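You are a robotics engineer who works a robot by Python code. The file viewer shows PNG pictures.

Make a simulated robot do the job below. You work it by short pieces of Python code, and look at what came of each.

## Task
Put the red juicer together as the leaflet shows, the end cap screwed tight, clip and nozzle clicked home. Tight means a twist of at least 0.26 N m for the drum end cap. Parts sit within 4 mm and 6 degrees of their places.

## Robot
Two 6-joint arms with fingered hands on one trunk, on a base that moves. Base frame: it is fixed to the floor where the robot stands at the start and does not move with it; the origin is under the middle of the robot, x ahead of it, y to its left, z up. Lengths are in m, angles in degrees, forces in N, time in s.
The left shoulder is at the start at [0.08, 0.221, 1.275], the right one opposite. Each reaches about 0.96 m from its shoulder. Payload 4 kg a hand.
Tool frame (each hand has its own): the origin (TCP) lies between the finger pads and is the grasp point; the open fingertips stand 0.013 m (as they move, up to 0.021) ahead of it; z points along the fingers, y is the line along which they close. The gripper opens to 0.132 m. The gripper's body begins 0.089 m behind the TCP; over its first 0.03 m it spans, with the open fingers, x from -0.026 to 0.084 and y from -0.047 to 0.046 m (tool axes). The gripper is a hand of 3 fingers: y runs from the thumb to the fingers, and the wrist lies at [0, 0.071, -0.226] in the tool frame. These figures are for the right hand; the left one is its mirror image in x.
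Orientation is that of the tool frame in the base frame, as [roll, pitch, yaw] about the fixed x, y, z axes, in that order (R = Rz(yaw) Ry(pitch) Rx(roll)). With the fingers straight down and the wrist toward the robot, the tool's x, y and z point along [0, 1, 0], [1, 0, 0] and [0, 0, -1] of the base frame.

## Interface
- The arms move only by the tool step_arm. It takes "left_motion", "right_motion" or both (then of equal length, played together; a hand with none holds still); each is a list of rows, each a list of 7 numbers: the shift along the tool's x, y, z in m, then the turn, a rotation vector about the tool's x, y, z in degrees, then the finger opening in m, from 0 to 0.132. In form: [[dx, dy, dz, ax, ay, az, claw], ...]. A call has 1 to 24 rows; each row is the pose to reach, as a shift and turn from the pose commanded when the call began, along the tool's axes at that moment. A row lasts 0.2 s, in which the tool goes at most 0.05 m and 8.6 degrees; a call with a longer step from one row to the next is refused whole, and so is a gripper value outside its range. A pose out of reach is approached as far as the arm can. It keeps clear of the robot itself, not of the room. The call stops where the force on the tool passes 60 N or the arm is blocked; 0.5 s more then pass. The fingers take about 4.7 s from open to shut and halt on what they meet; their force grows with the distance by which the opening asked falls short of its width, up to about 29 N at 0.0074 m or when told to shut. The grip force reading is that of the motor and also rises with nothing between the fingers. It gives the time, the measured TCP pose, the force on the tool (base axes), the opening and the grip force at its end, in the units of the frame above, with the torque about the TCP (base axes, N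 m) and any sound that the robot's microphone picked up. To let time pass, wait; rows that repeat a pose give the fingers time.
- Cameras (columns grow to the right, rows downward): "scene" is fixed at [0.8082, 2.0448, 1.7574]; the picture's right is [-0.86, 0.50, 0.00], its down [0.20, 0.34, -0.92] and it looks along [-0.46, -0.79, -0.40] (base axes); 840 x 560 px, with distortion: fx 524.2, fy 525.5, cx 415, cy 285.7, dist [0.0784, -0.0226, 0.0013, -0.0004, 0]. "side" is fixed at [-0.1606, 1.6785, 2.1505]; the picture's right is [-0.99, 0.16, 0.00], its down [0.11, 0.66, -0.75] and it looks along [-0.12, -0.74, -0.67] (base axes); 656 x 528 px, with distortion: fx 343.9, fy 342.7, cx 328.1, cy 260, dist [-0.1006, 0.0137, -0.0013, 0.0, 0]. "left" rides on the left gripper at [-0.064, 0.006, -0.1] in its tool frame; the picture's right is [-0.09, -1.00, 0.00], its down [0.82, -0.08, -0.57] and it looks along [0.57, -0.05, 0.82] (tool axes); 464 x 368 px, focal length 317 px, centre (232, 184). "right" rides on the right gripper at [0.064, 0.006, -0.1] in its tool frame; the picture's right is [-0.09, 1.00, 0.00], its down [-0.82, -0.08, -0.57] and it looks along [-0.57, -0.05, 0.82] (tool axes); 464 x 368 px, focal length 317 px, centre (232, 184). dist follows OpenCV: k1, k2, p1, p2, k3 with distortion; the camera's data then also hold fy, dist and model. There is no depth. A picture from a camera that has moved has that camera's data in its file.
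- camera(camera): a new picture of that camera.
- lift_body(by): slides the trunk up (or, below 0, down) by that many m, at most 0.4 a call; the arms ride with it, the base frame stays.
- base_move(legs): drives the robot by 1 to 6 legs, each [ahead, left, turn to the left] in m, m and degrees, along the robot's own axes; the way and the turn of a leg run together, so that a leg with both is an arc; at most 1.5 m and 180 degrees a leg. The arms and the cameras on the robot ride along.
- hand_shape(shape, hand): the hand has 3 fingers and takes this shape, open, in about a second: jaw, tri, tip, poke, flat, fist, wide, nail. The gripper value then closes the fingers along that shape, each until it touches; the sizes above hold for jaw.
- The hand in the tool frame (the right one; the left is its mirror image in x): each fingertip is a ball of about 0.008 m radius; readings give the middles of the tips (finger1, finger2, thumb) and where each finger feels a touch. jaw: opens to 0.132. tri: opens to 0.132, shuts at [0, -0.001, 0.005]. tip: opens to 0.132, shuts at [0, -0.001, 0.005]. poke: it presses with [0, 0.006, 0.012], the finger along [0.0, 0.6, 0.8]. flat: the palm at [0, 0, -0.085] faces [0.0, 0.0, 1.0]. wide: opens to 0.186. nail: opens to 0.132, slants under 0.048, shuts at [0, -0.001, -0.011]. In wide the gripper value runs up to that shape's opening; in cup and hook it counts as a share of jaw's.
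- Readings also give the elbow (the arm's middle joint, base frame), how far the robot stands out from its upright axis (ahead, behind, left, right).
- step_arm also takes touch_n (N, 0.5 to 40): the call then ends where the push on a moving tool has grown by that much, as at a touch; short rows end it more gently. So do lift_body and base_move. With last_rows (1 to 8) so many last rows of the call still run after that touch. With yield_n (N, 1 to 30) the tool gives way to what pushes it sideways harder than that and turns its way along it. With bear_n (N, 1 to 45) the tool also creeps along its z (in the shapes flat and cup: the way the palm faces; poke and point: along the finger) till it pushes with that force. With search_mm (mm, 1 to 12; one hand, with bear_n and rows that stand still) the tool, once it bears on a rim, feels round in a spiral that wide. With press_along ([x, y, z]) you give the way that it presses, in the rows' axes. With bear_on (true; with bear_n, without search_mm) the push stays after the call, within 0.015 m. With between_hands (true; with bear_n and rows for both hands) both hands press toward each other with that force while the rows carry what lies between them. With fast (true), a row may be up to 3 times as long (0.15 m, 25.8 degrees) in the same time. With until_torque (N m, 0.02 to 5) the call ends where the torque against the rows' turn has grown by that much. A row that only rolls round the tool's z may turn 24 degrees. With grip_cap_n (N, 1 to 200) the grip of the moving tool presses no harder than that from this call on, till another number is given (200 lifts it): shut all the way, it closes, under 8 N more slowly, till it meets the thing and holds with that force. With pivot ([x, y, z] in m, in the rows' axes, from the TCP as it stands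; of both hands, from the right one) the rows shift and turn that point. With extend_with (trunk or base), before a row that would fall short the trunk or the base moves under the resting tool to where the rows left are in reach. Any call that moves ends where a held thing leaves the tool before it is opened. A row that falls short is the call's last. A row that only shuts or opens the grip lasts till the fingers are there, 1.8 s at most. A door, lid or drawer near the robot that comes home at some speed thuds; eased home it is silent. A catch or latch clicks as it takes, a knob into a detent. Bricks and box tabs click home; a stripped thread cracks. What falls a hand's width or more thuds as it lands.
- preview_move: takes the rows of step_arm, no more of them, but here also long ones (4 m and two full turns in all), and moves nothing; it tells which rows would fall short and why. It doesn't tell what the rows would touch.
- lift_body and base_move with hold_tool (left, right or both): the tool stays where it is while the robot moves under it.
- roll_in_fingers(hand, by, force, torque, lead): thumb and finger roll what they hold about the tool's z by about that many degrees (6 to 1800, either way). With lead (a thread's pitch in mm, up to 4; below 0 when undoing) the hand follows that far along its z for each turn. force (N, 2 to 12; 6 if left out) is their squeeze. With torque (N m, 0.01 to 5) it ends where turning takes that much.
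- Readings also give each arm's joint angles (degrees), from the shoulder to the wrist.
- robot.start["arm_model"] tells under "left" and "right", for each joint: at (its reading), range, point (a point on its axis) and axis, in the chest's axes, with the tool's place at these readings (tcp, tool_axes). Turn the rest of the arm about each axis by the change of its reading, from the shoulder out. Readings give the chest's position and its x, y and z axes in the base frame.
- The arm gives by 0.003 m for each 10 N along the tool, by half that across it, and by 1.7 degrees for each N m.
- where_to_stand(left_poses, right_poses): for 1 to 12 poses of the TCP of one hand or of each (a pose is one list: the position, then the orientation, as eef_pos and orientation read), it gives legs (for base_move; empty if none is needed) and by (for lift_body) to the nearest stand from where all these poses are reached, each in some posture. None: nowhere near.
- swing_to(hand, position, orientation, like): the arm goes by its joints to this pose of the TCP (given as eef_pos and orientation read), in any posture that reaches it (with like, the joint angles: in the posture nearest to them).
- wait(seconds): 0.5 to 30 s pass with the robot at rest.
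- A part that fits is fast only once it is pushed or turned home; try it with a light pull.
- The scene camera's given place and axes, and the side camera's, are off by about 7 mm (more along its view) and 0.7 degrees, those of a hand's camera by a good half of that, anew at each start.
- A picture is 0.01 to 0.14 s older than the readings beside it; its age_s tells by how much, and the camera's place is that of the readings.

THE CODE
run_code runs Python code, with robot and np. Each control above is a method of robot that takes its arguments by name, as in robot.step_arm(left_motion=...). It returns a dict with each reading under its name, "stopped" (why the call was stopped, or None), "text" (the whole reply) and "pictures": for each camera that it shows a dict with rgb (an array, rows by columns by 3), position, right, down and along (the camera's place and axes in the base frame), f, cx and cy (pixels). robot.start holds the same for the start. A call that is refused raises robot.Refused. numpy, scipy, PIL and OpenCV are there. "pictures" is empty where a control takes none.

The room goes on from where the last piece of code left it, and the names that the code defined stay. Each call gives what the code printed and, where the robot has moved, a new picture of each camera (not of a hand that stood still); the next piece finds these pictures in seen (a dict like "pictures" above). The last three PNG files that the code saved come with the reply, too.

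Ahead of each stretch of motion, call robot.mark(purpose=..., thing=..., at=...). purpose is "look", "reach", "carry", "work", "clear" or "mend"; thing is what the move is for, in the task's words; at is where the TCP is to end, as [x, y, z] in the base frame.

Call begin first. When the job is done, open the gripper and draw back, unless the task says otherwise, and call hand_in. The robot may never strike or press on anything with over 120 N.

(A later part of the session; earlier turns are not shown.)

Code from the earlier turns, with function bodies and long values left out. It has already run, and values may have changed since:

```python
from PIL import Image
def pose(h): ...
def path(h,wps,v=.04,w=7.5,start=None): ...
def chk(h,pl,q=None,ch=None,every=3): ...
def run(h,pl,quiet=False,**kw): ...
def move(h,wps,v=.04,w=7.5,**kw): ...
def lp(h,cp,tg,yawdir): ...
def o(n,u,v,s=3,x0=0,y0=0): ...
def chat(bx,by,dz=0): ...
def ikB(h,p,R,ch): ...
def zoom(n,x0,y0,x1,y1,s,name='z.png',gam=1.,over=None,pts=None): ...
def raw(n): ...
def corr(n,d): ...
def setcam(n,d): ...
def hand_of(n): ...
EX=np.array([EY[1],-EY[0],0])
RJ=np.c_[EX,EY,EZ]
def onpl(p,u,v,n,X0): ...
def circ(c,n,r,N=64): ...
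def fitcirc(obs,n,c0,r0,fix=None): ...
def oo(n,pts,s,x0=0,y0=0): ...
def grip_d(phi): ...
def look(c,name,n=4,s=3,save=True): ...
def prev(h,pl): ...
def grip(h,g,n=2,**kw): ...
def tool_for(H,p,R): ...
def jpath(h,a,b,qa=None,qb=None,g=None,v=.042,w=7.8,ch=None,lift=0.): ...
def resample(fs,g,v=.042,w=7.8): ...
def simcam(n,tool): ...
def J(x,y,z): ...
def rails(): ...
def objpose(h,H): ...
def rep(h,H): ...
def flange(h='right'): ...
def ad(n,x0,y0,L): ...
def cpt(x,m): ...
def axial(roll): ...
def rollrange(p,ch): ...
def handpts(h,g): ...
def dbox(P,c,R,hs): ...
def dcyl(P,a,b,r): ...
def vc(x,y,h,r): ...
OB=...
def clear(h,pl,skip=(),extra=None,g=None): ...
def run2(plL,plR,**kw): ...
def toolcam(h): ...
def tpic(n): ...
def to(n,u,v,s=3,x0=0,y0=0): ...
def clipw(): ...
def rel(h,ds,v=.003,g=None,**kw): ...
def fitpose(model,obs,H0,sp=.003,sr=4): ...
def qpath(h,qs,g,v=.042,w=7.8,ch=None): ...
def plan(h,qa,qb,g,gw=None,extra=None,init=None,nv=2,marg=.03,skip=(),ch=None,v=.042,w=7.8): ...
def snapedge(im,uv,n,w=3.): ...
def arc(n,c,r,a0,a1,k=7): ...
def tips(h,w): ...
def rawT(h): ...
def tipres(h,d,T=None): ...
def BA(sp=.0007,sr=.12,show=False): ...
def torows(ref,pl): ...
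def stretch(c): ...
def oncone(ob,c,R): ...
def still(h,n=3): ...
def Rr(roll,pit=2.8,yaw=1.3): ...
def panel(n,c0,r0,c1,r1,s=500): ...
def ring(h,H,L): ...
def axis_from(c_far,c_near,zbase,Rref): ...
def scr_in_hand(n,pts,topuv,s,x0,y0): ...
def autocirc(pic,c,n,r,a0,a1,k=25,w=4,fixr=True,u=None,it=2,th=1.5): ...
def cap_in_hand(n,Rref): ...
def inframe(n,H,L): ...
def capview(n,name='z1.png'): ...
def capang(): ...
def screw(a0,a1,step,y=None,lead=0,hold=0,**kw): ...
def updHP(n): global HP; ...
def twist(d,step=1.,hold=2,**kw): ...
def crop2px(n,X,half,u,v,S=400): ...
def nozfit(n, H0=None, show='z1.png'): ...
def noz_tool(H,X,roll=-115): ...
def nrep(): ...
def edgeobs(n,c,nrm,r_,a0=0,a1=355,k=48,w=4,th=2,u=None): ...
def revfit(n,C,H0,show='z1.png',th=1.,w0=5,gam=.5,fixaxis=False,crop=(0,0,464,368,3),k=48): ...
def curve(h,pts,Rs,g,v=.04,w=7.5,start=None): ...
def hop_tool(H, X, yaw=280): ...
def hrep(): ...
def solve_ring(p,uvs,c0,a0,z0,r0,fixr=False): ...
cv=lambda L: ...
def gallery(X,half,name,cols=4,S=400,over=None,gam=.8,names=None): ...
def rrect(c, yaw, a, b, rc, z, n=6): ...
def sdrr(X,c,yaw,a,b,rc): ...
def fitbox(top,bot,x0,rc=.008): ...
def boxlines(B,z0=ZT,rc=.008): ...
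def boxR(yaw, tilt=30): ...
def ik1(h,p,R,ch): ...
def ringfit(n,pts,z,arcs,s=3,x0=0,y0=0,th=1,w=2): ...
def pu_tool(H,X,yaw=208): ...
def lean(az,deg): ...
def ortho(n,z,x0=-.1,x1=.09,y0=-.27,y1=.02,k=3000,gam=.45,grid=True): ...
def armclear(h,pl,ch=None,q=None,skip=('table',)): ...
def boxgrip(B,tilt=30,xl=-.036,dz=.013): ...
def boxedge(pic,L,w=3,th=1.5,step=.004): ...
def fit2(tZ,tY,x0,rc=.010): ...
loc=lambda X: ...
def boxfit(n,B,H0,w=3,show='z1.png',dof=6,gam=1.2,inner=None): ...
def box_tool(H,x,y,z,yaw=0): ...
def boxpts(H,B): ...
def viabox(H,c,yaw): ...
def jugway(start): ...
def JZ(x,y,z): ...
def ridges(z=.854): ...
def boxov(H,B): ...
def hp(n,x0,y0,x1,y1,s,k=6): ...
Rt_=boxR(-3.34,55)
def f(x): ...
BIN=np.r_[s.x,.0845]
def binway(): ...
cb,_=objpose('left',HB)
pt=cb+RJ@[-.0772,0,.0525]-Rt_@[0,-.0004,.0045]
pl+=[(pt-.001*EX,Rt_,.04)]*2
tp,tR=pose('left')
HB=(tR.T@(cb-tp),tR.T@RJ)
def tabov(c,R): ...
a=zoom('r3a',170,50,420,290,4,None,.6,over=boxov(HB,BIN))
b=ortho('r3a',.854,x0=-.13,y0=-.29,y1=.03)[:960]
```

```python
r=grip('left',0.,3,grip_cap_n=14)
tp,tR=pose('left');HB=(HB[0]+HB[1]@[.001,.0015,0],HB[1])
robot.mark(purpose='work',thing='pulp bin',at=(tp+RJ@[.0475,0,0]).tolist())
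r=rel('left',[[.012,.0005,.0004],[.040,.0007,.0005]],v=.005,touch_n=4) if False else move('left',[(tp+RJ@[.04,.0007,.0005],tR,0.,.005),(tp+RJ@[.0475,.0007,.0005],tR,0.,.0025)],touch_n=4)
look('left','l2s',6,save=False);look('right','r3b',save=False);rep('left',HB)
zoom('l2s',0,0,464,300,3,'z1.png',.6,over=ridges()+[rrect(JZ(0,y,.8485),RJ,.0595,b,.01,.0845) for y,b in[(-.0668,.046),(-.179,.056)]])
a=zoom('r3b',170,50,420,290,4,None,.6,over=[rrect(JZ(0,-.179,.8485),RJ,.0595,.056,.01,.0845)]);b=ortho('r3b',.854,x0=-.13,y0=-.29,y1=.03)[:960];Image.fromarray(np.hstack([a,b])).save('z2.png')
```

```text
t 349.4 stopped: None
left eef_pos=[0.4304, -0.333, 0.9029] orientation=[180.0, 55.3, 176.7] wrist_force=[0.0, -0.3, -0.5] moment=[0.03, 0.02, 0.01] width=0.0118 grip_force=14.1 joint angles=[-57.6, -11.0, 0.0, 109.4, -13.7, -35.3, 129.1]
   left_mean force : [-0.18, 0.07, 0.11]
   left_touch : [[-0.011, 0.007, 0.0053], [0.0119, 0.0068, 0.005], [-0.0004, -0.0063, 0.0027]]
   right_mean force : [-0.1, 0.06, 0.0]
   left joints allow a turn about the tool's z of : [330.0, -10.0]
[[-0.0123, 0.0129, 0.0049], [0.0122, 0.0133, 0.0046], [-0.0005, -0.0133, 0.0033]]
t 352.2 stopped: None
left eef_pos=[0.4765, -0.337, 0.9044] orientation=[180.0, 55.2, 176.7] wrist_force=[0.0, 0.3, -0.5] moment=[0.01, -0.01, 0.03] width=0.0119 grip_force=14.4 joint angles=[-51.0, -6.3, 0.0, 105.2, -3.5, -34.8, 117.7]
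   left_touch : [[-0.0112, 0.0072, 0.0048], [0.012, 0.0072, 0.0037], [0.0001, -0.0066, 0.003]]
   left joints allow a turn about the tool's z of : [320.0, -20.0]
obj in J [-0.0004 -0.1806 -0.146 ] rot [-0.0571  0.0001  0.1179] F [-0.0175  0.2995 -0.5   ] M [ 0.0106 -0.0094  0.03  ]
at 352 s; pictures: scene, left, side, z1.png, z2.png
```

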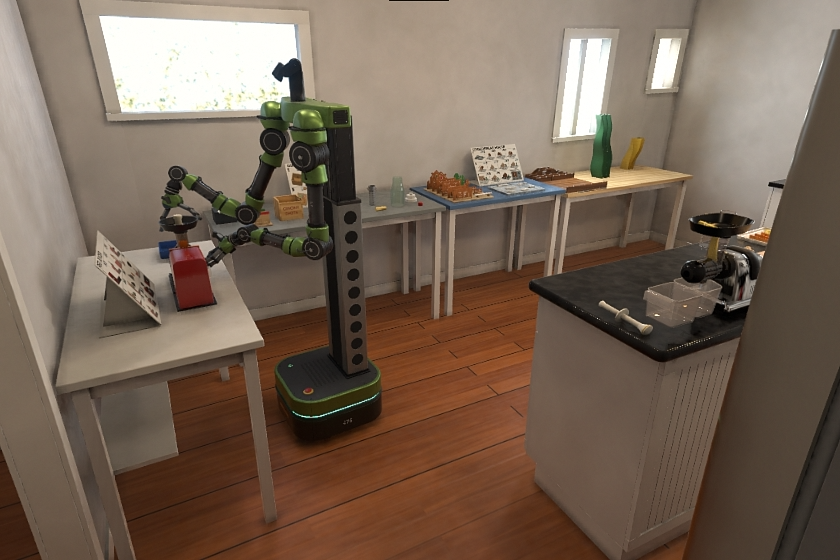

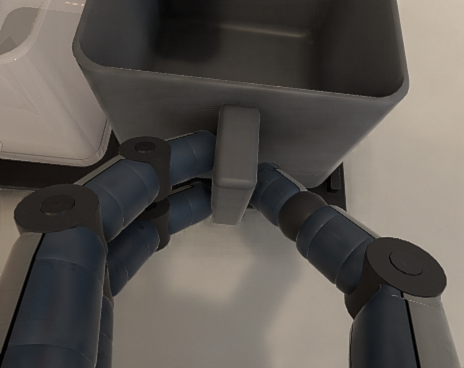

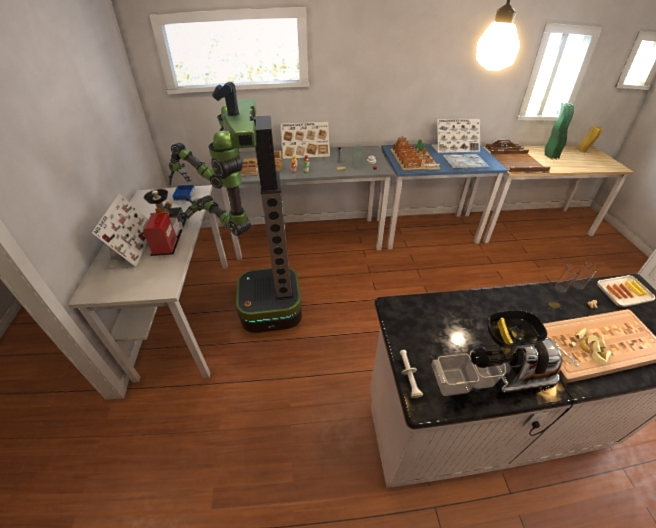

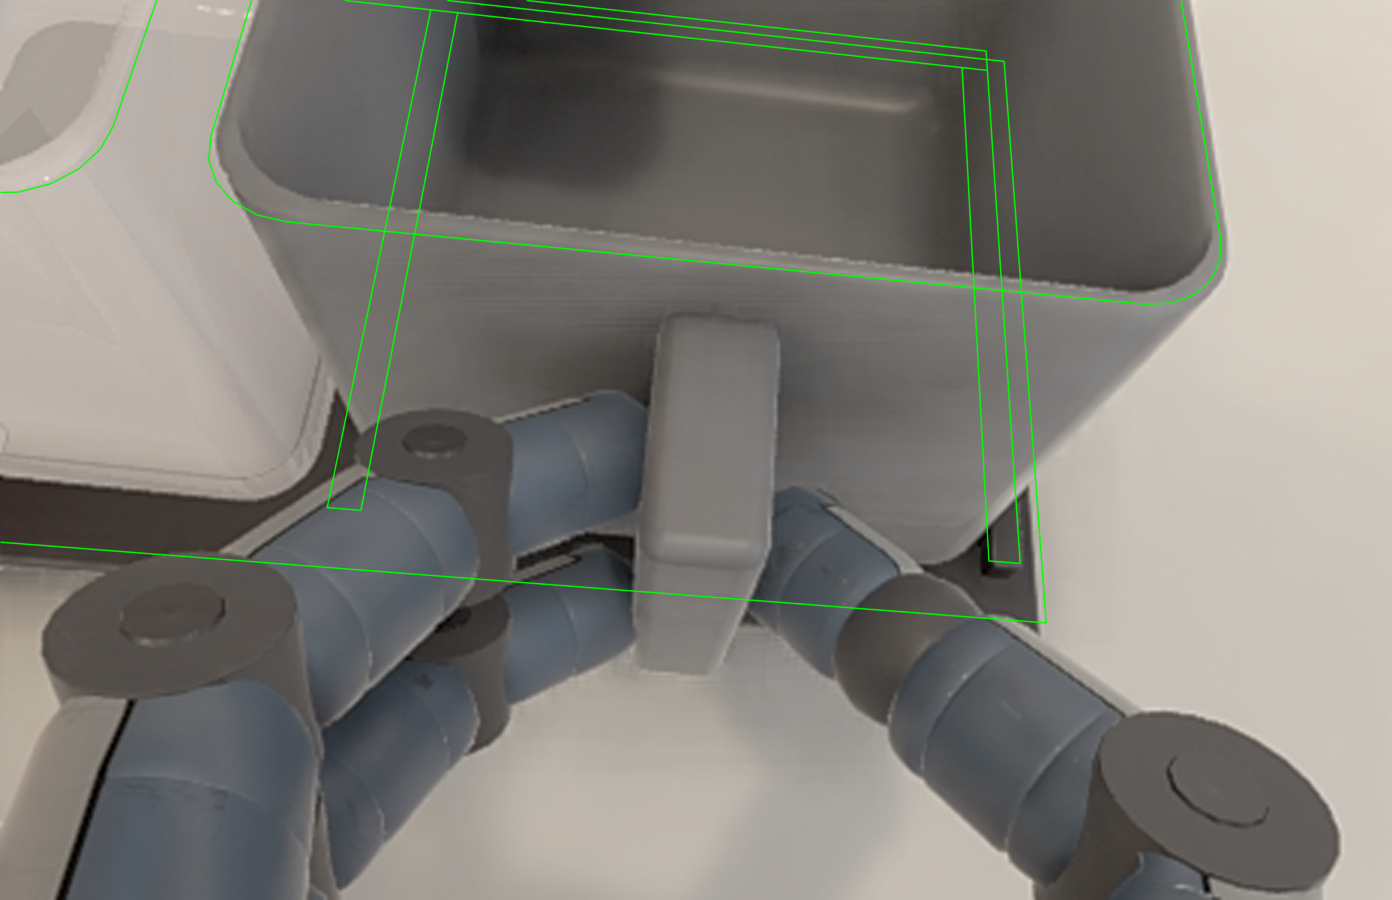

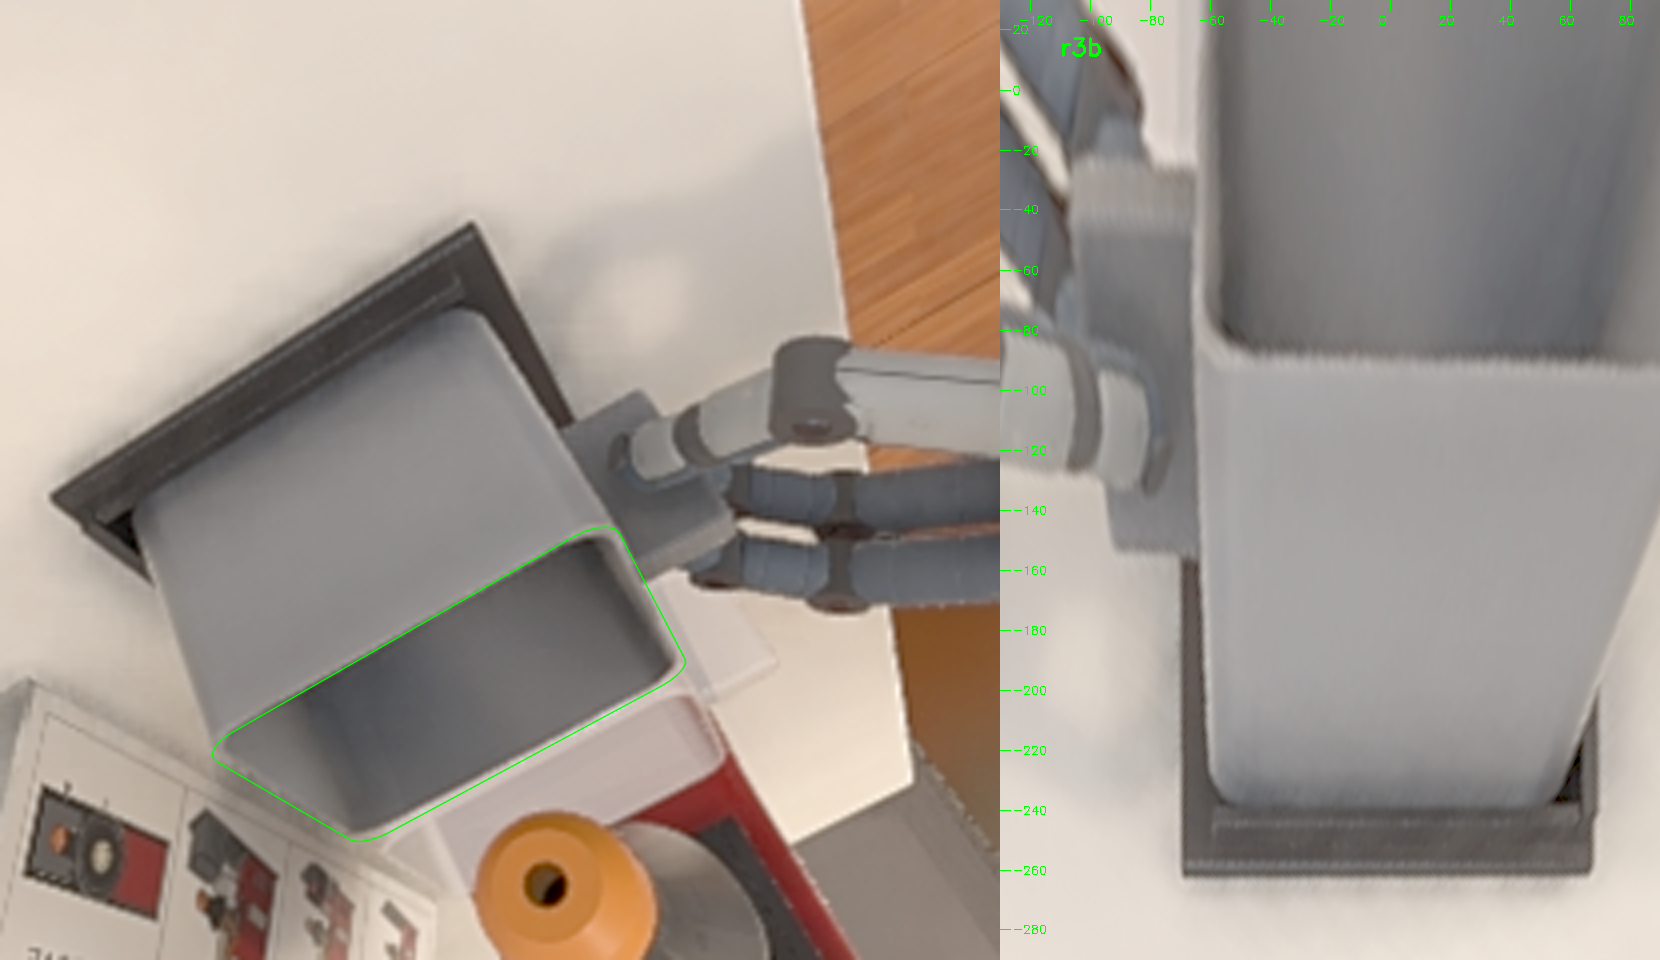

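```python
r=rel('left',[[.0018,.0004,-.0006]],v=.002,touch_n=3)
tp,tR=pose('left');pe=JZ(-.20,-.13,1.01);Re=boxR(-3.3,78)
robot.mark(purpose='clear',thing='pulp bin',at=pe.tolist())
pl=curve('left',[tp+RJ@[-.045,0,.02],pe],[boxR(-3.3,57),Re],.12,v=.03,w=6);pl[0]=(*pl[0][:2],.05)
OB['bin']=lambda P:np.minimum(dbox(P,JZ(0,-.179,.891),RJ,np.array([.05,.046,.0325]))-.01,dbox(P,JZ(-.07,-.179,.901),RJ,np.array([.02,.007,.026])))
clear('left',pl);chk('left',pl,every=2);t_=robot.preview_move(left_motion=torows(pose('left'),pl))['text'];print(t_)
grip('left',.034,1,grip_cap_n=200)
if 'every row is in reach' in t_: r=run('left',pl)
look('right','r3c',6);look('left','l2t',6)
a=zoom('r3c',170,50,420,290,4,None,.6,over=[rrect(JZ(0,y,.8485),RJ,.0595,b,.01,.0845) for y,b in[(-.0668,.046),(-.179,.056)]]);b=ortho('r3c',.854,x0=-.13,y0=-.29,y1=.03)[:960];Image.fromarray(np.hstack([a,b])).save('z2.png')
```

```text
t 352.8 stopped: None
left eef_pos=[0.4785, -0.3367, 0.9036] orientation=[180.0, 55.2, 176.7] wrist_force=[0.1, 0.1, -0.2] moment=[0.03, 0.02, 0.03] width=0.0119 grip_force=13.9 joint angles=[-50.8, -6.2, 0.0, 104.9, -3.2, -34.7, 117.4]
   left_touch : [[-0.0115, 0.0073, 0.0054], [0.0124, 0.0069, 0.0036], [0.0002, -0.0071, 0.0022]]
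   left joints allow a turn about the tool's z of : [320.0, -20.0]
left 6 rows; clearance {'table': (0.052, 0), 'plate': (0.053, 0), 'jug': (0.042, 1), 'bin': (0.016, 0)}
0 [ 0.451 -0.336  0.914] [-54.  -9.   0. 109.  -9. -35. 123.] err0.0 dq6 elb [0.07 0.03 1.02] wr [ 0.27 -0.25  1.04]
2 [ 0.404 -0.325  0.947] [-63. -15.   0. 116. -30. -34. 139.] err0.0 dq12 elb [0.05 0.06 1.02] wr [ 0.21 -0.24  1.05]
4 [ 0.372 -0.297  0.988] [-70. -22.   0. 122. -50. -34. 152.] err0.0 dq9 elb [0.04 0.11 1.03] wr [ 0.16 -0.21  1.05]
5 [ 0.362 -0.28   1.01 ] [-72. -26.   0. 125. -58. -34. 156.] err0.0 dq8 elb [0.04 0.13 1.04] wr [ 0.15 -0.2   1.06]
every row is in reach
left fingertips at the last pose, as now bent (base frame): [[0.372, -0.266, 1.02], [0.367, -0.265, 0.997], [0.366, -0.291, 1.009]]
t 354.1 stopped: None
left eef_pos=[0.4795, -0.3359, 0.9014] orientation=[179.7, 55.3, 176.4] wrist_force=[0.2, 1.0, -0.2] moment=[0.0, -0.06, 0.0] width=0.0345 grip_force=0.1 joint angles=[-50.7, -6.1, 0.0, 104.8, -2.9, -34.5, 117.1]
   left_mean force : [-0.04, 0.13, 0.07]
   right_mean force : [-0.18, 0.05, 0.05]
   left joints allow a turn about the tool's z of : [320.0, -20.0]
[[-0.0119, 0.0243, 0.0049], [0.0116, 0.0238, 0.0057], [0.0007, -0.0263, 0.0044]]
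t 355.7 stopped: None
left eef_pos=[0.3618, -0.2795, 1.0124] orientation=[-179.0, 77.6, 177.3] wrist_force=[0.8, 0.1, 0.8] moment=[0.0, 0.01, -0.01] width=0.1204 grip_force=0.1 joint angles=[-72.2, -25.8, 0.0, 125.6, -56.5, -33.6, 154.6]
   left joints allow a turn about the tool's z of : [120.0, 0.0]
at 356 s; pictures: scene, left, side, r3c.png, l2t.png, z2.png
```

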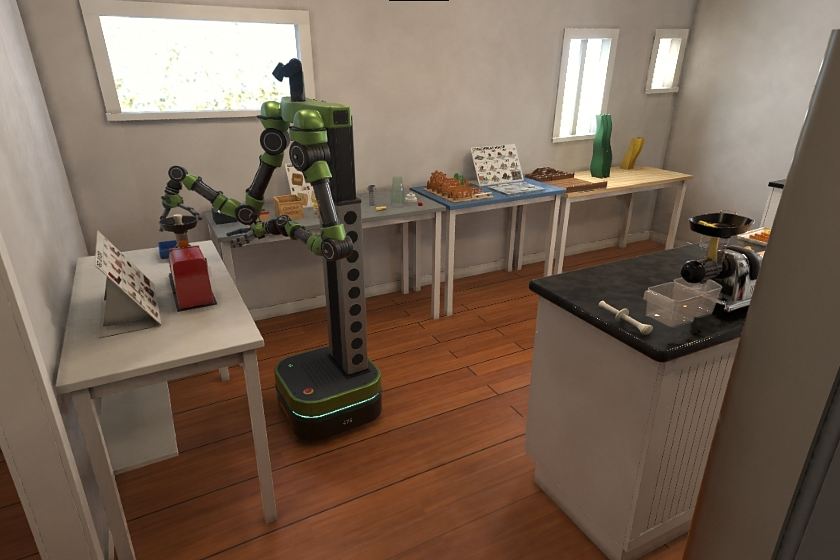

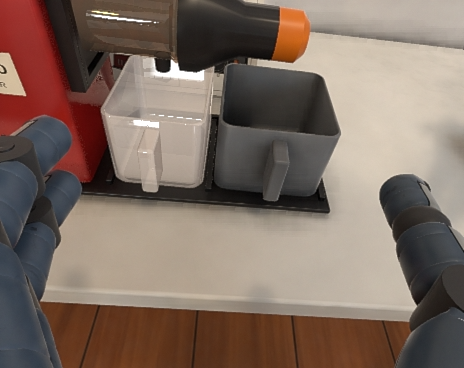

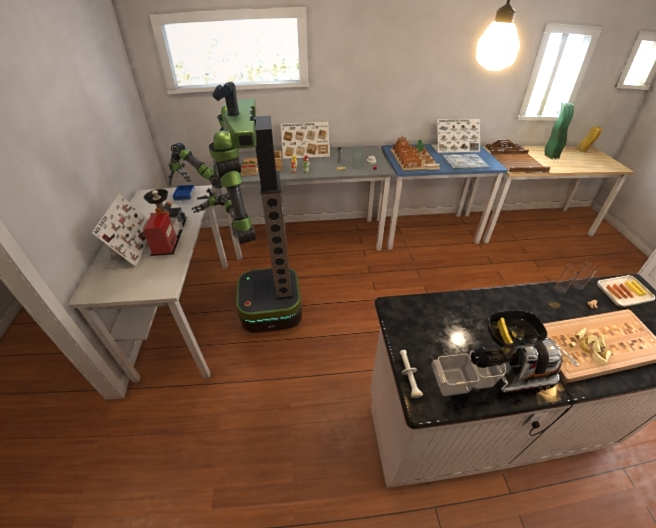

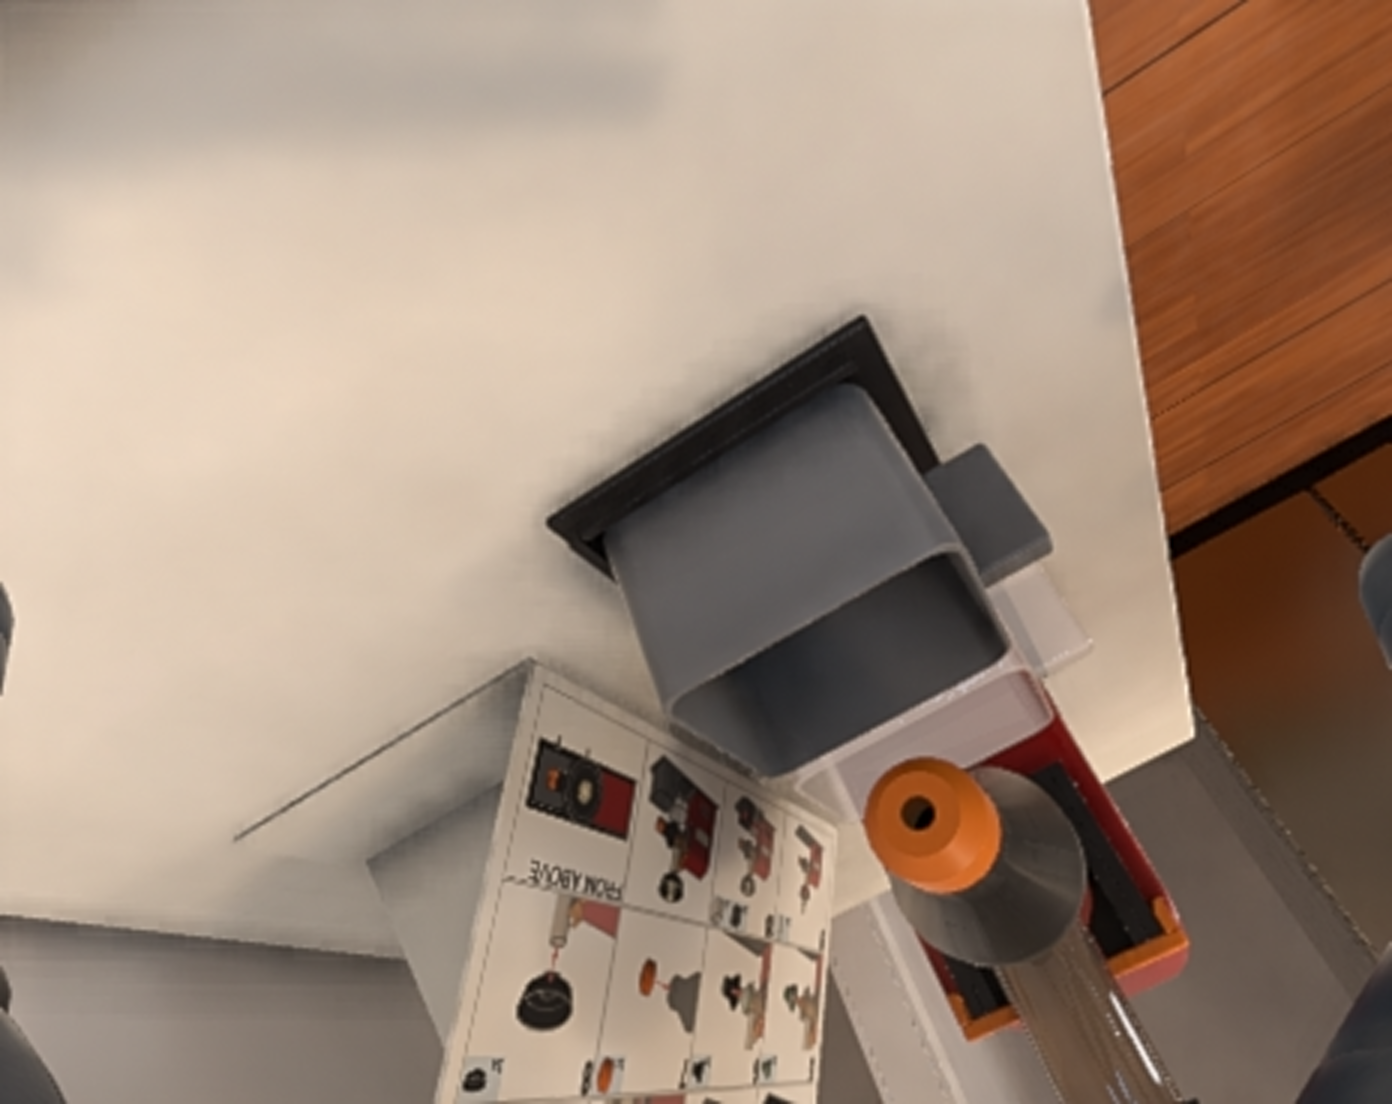

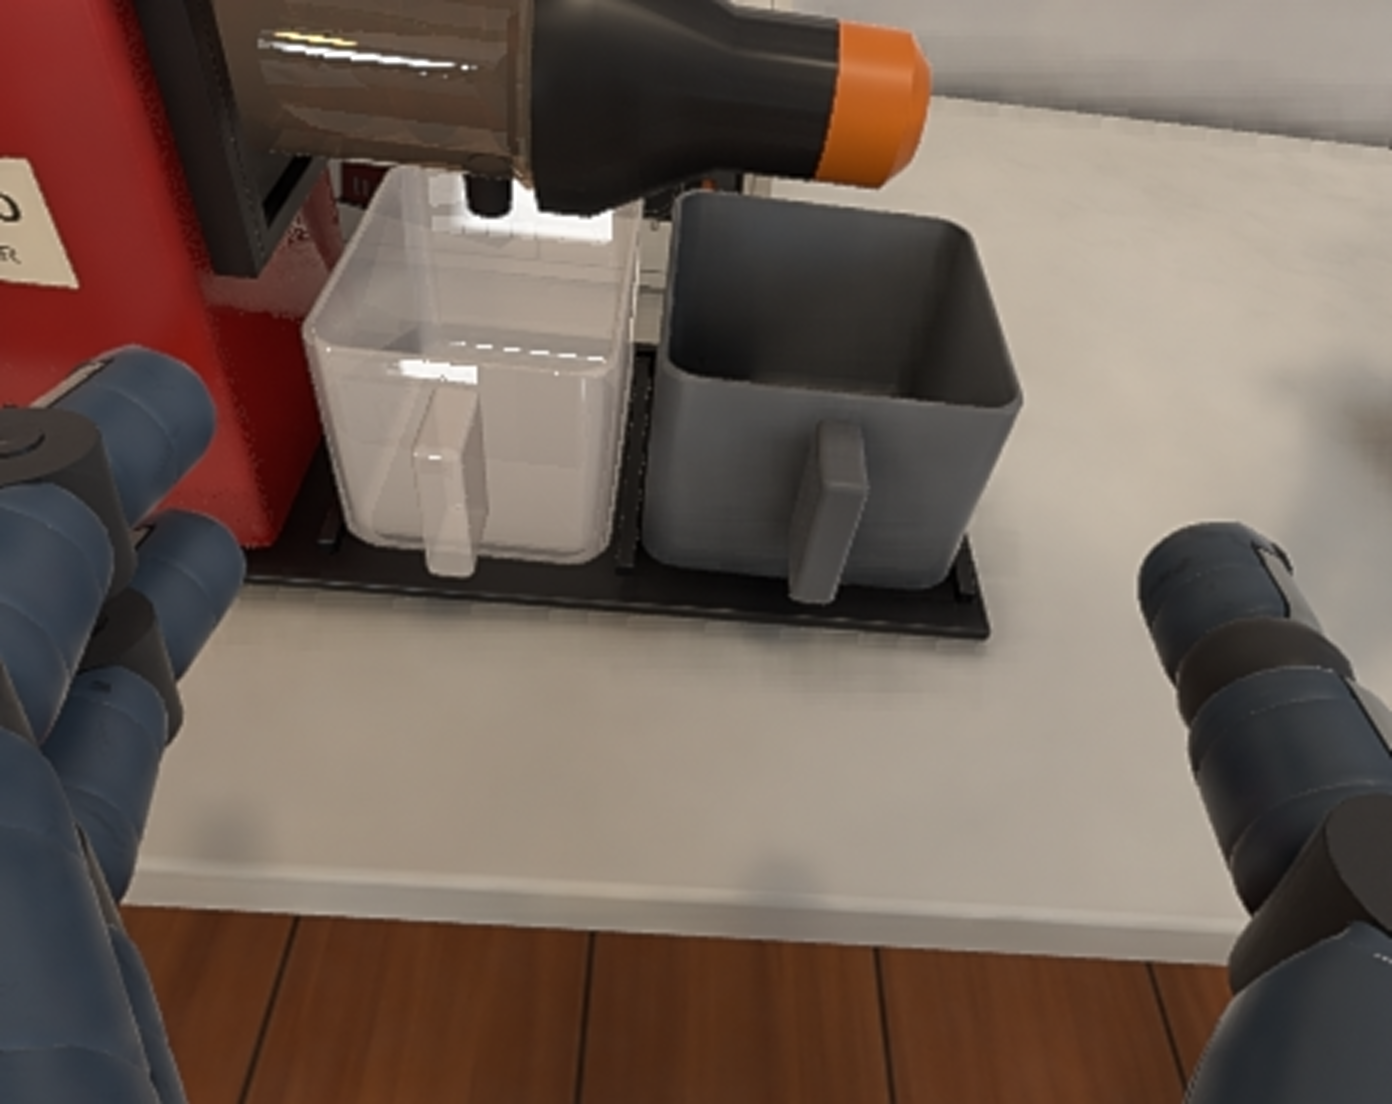

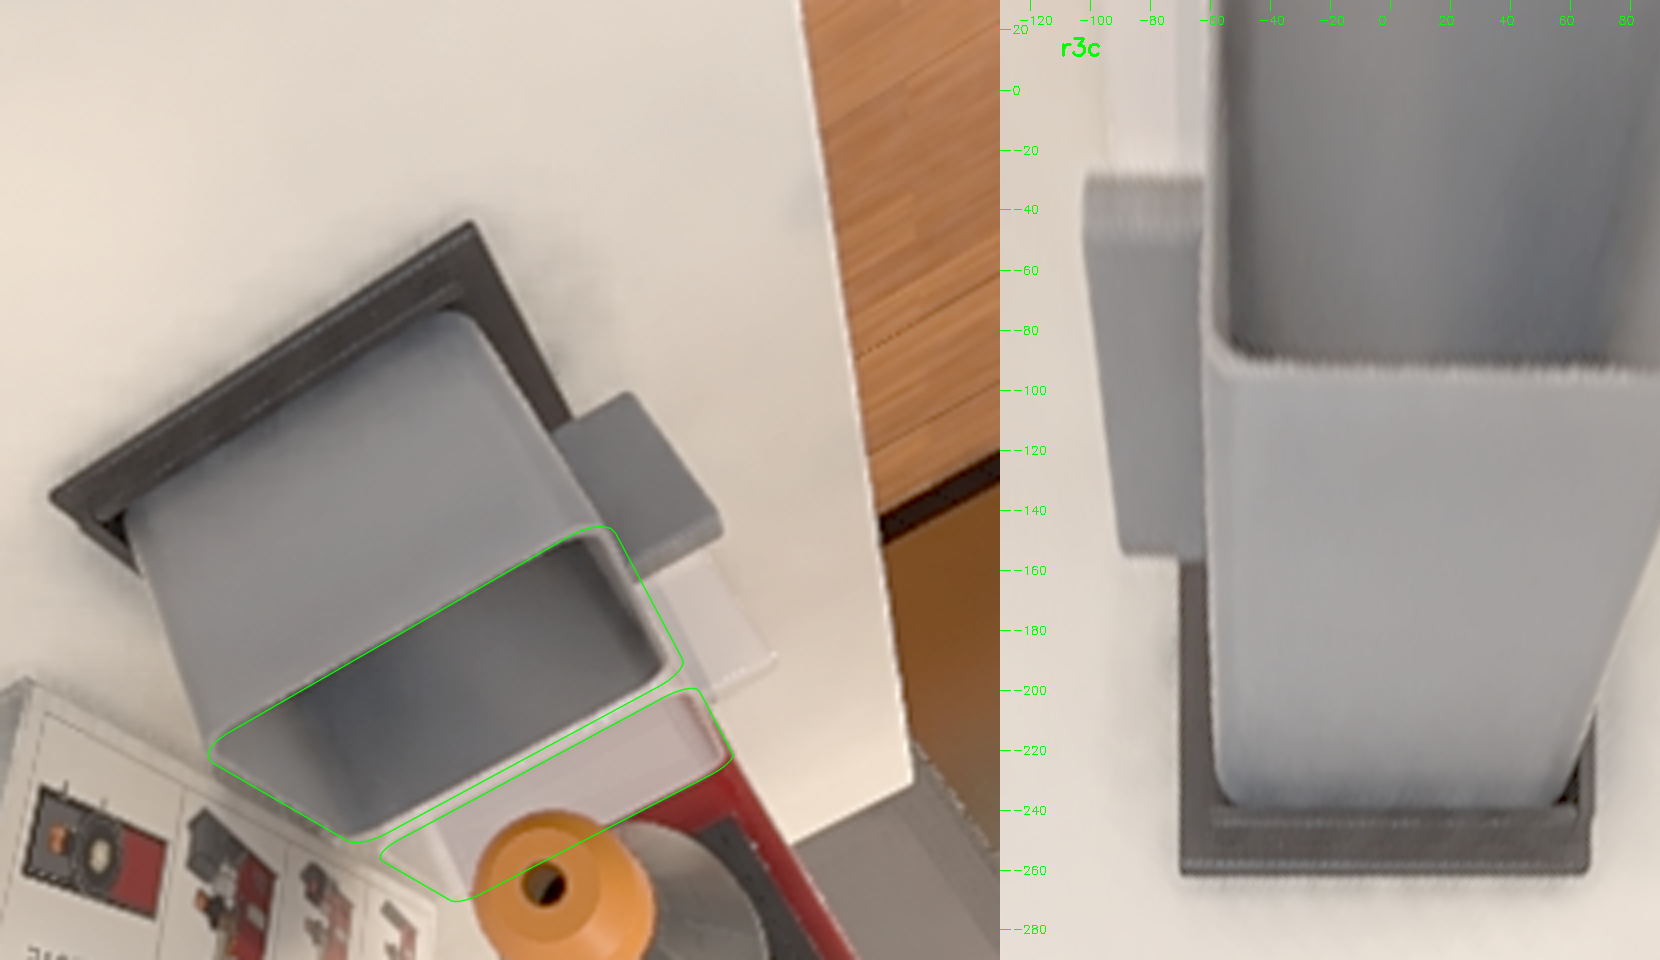

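```python
from PIL import Image
for c in ["scene","side","left"]:
    r=robot.camera(camera=c)
    im=Image.fromarray(r["pictures"][c]["rgb"].astype("uint8"))
    im=im.resize((im.width*2,im.height*2),Image.LANCZOS)
    im.save(f"final_{c}.png")
print(r["text"])
```

```text
taken
at 356 s; pictures: final_scene.png, final_side.png, final_left.png
```

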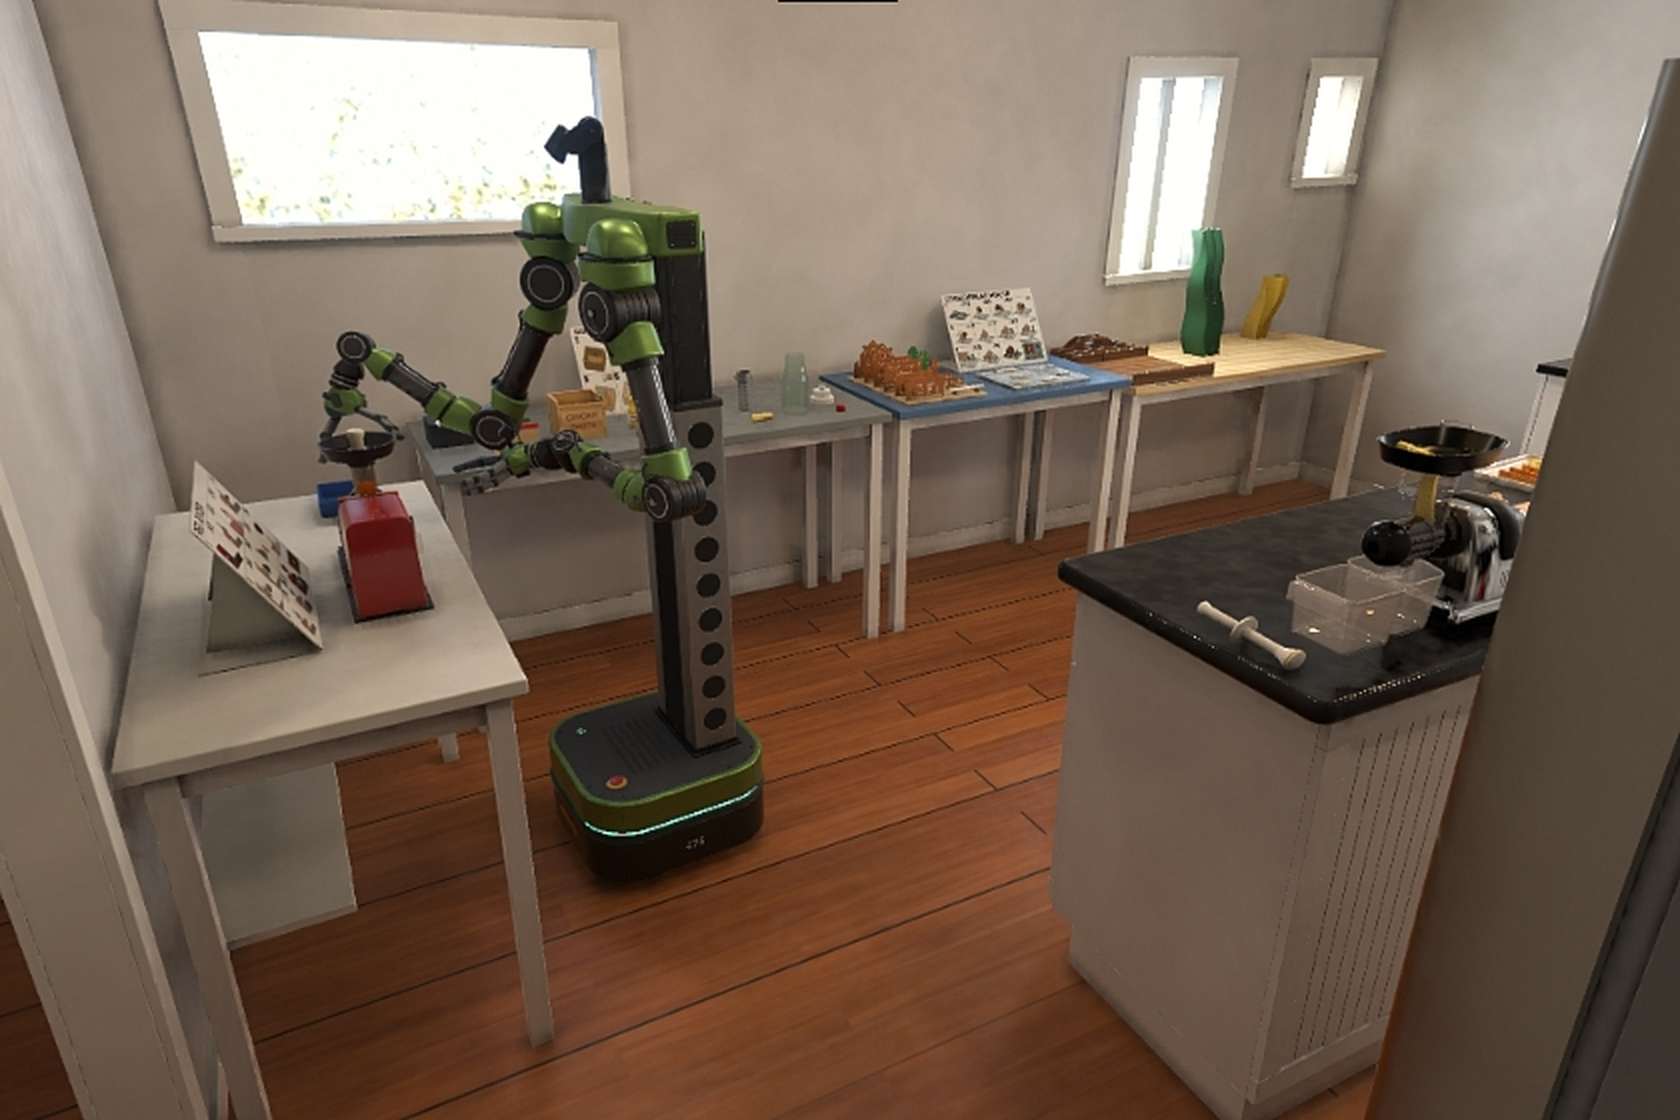

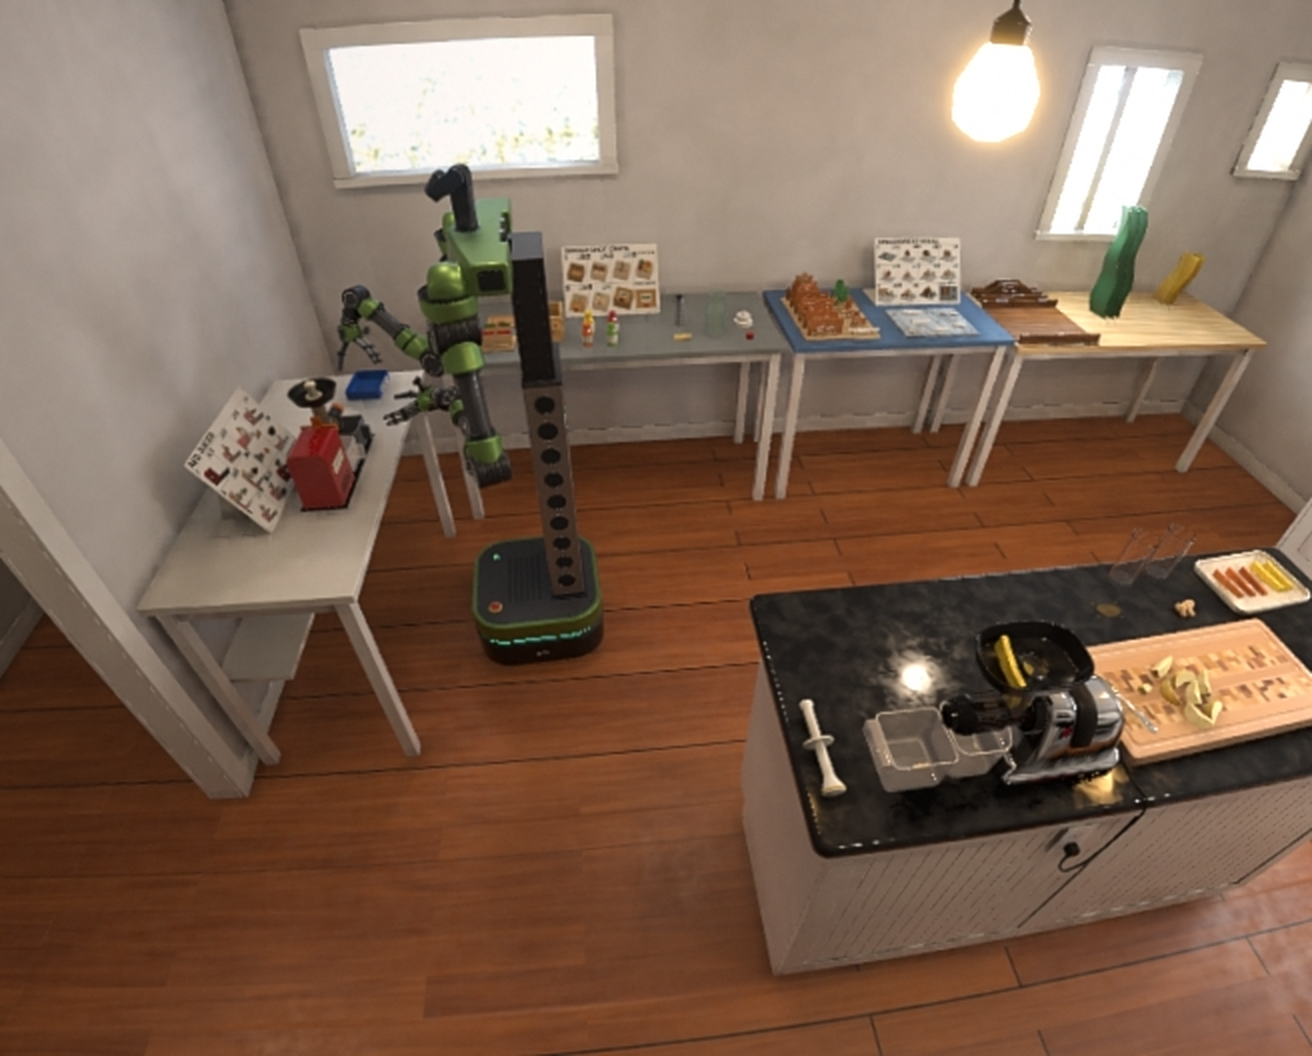

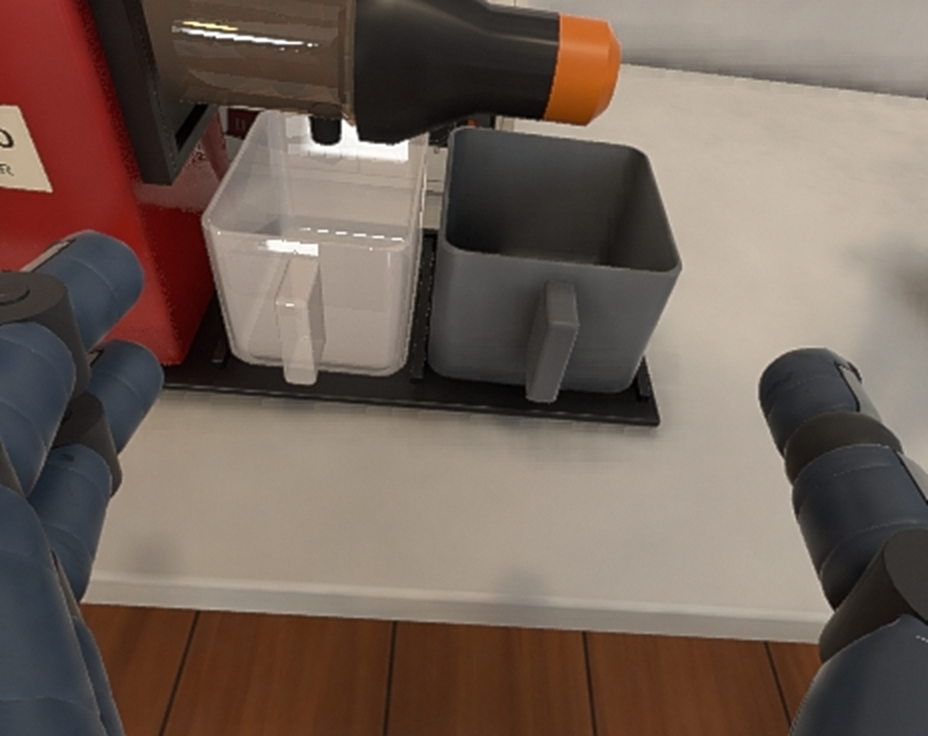

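Request:
hand_in()

```text
Handed in.
```

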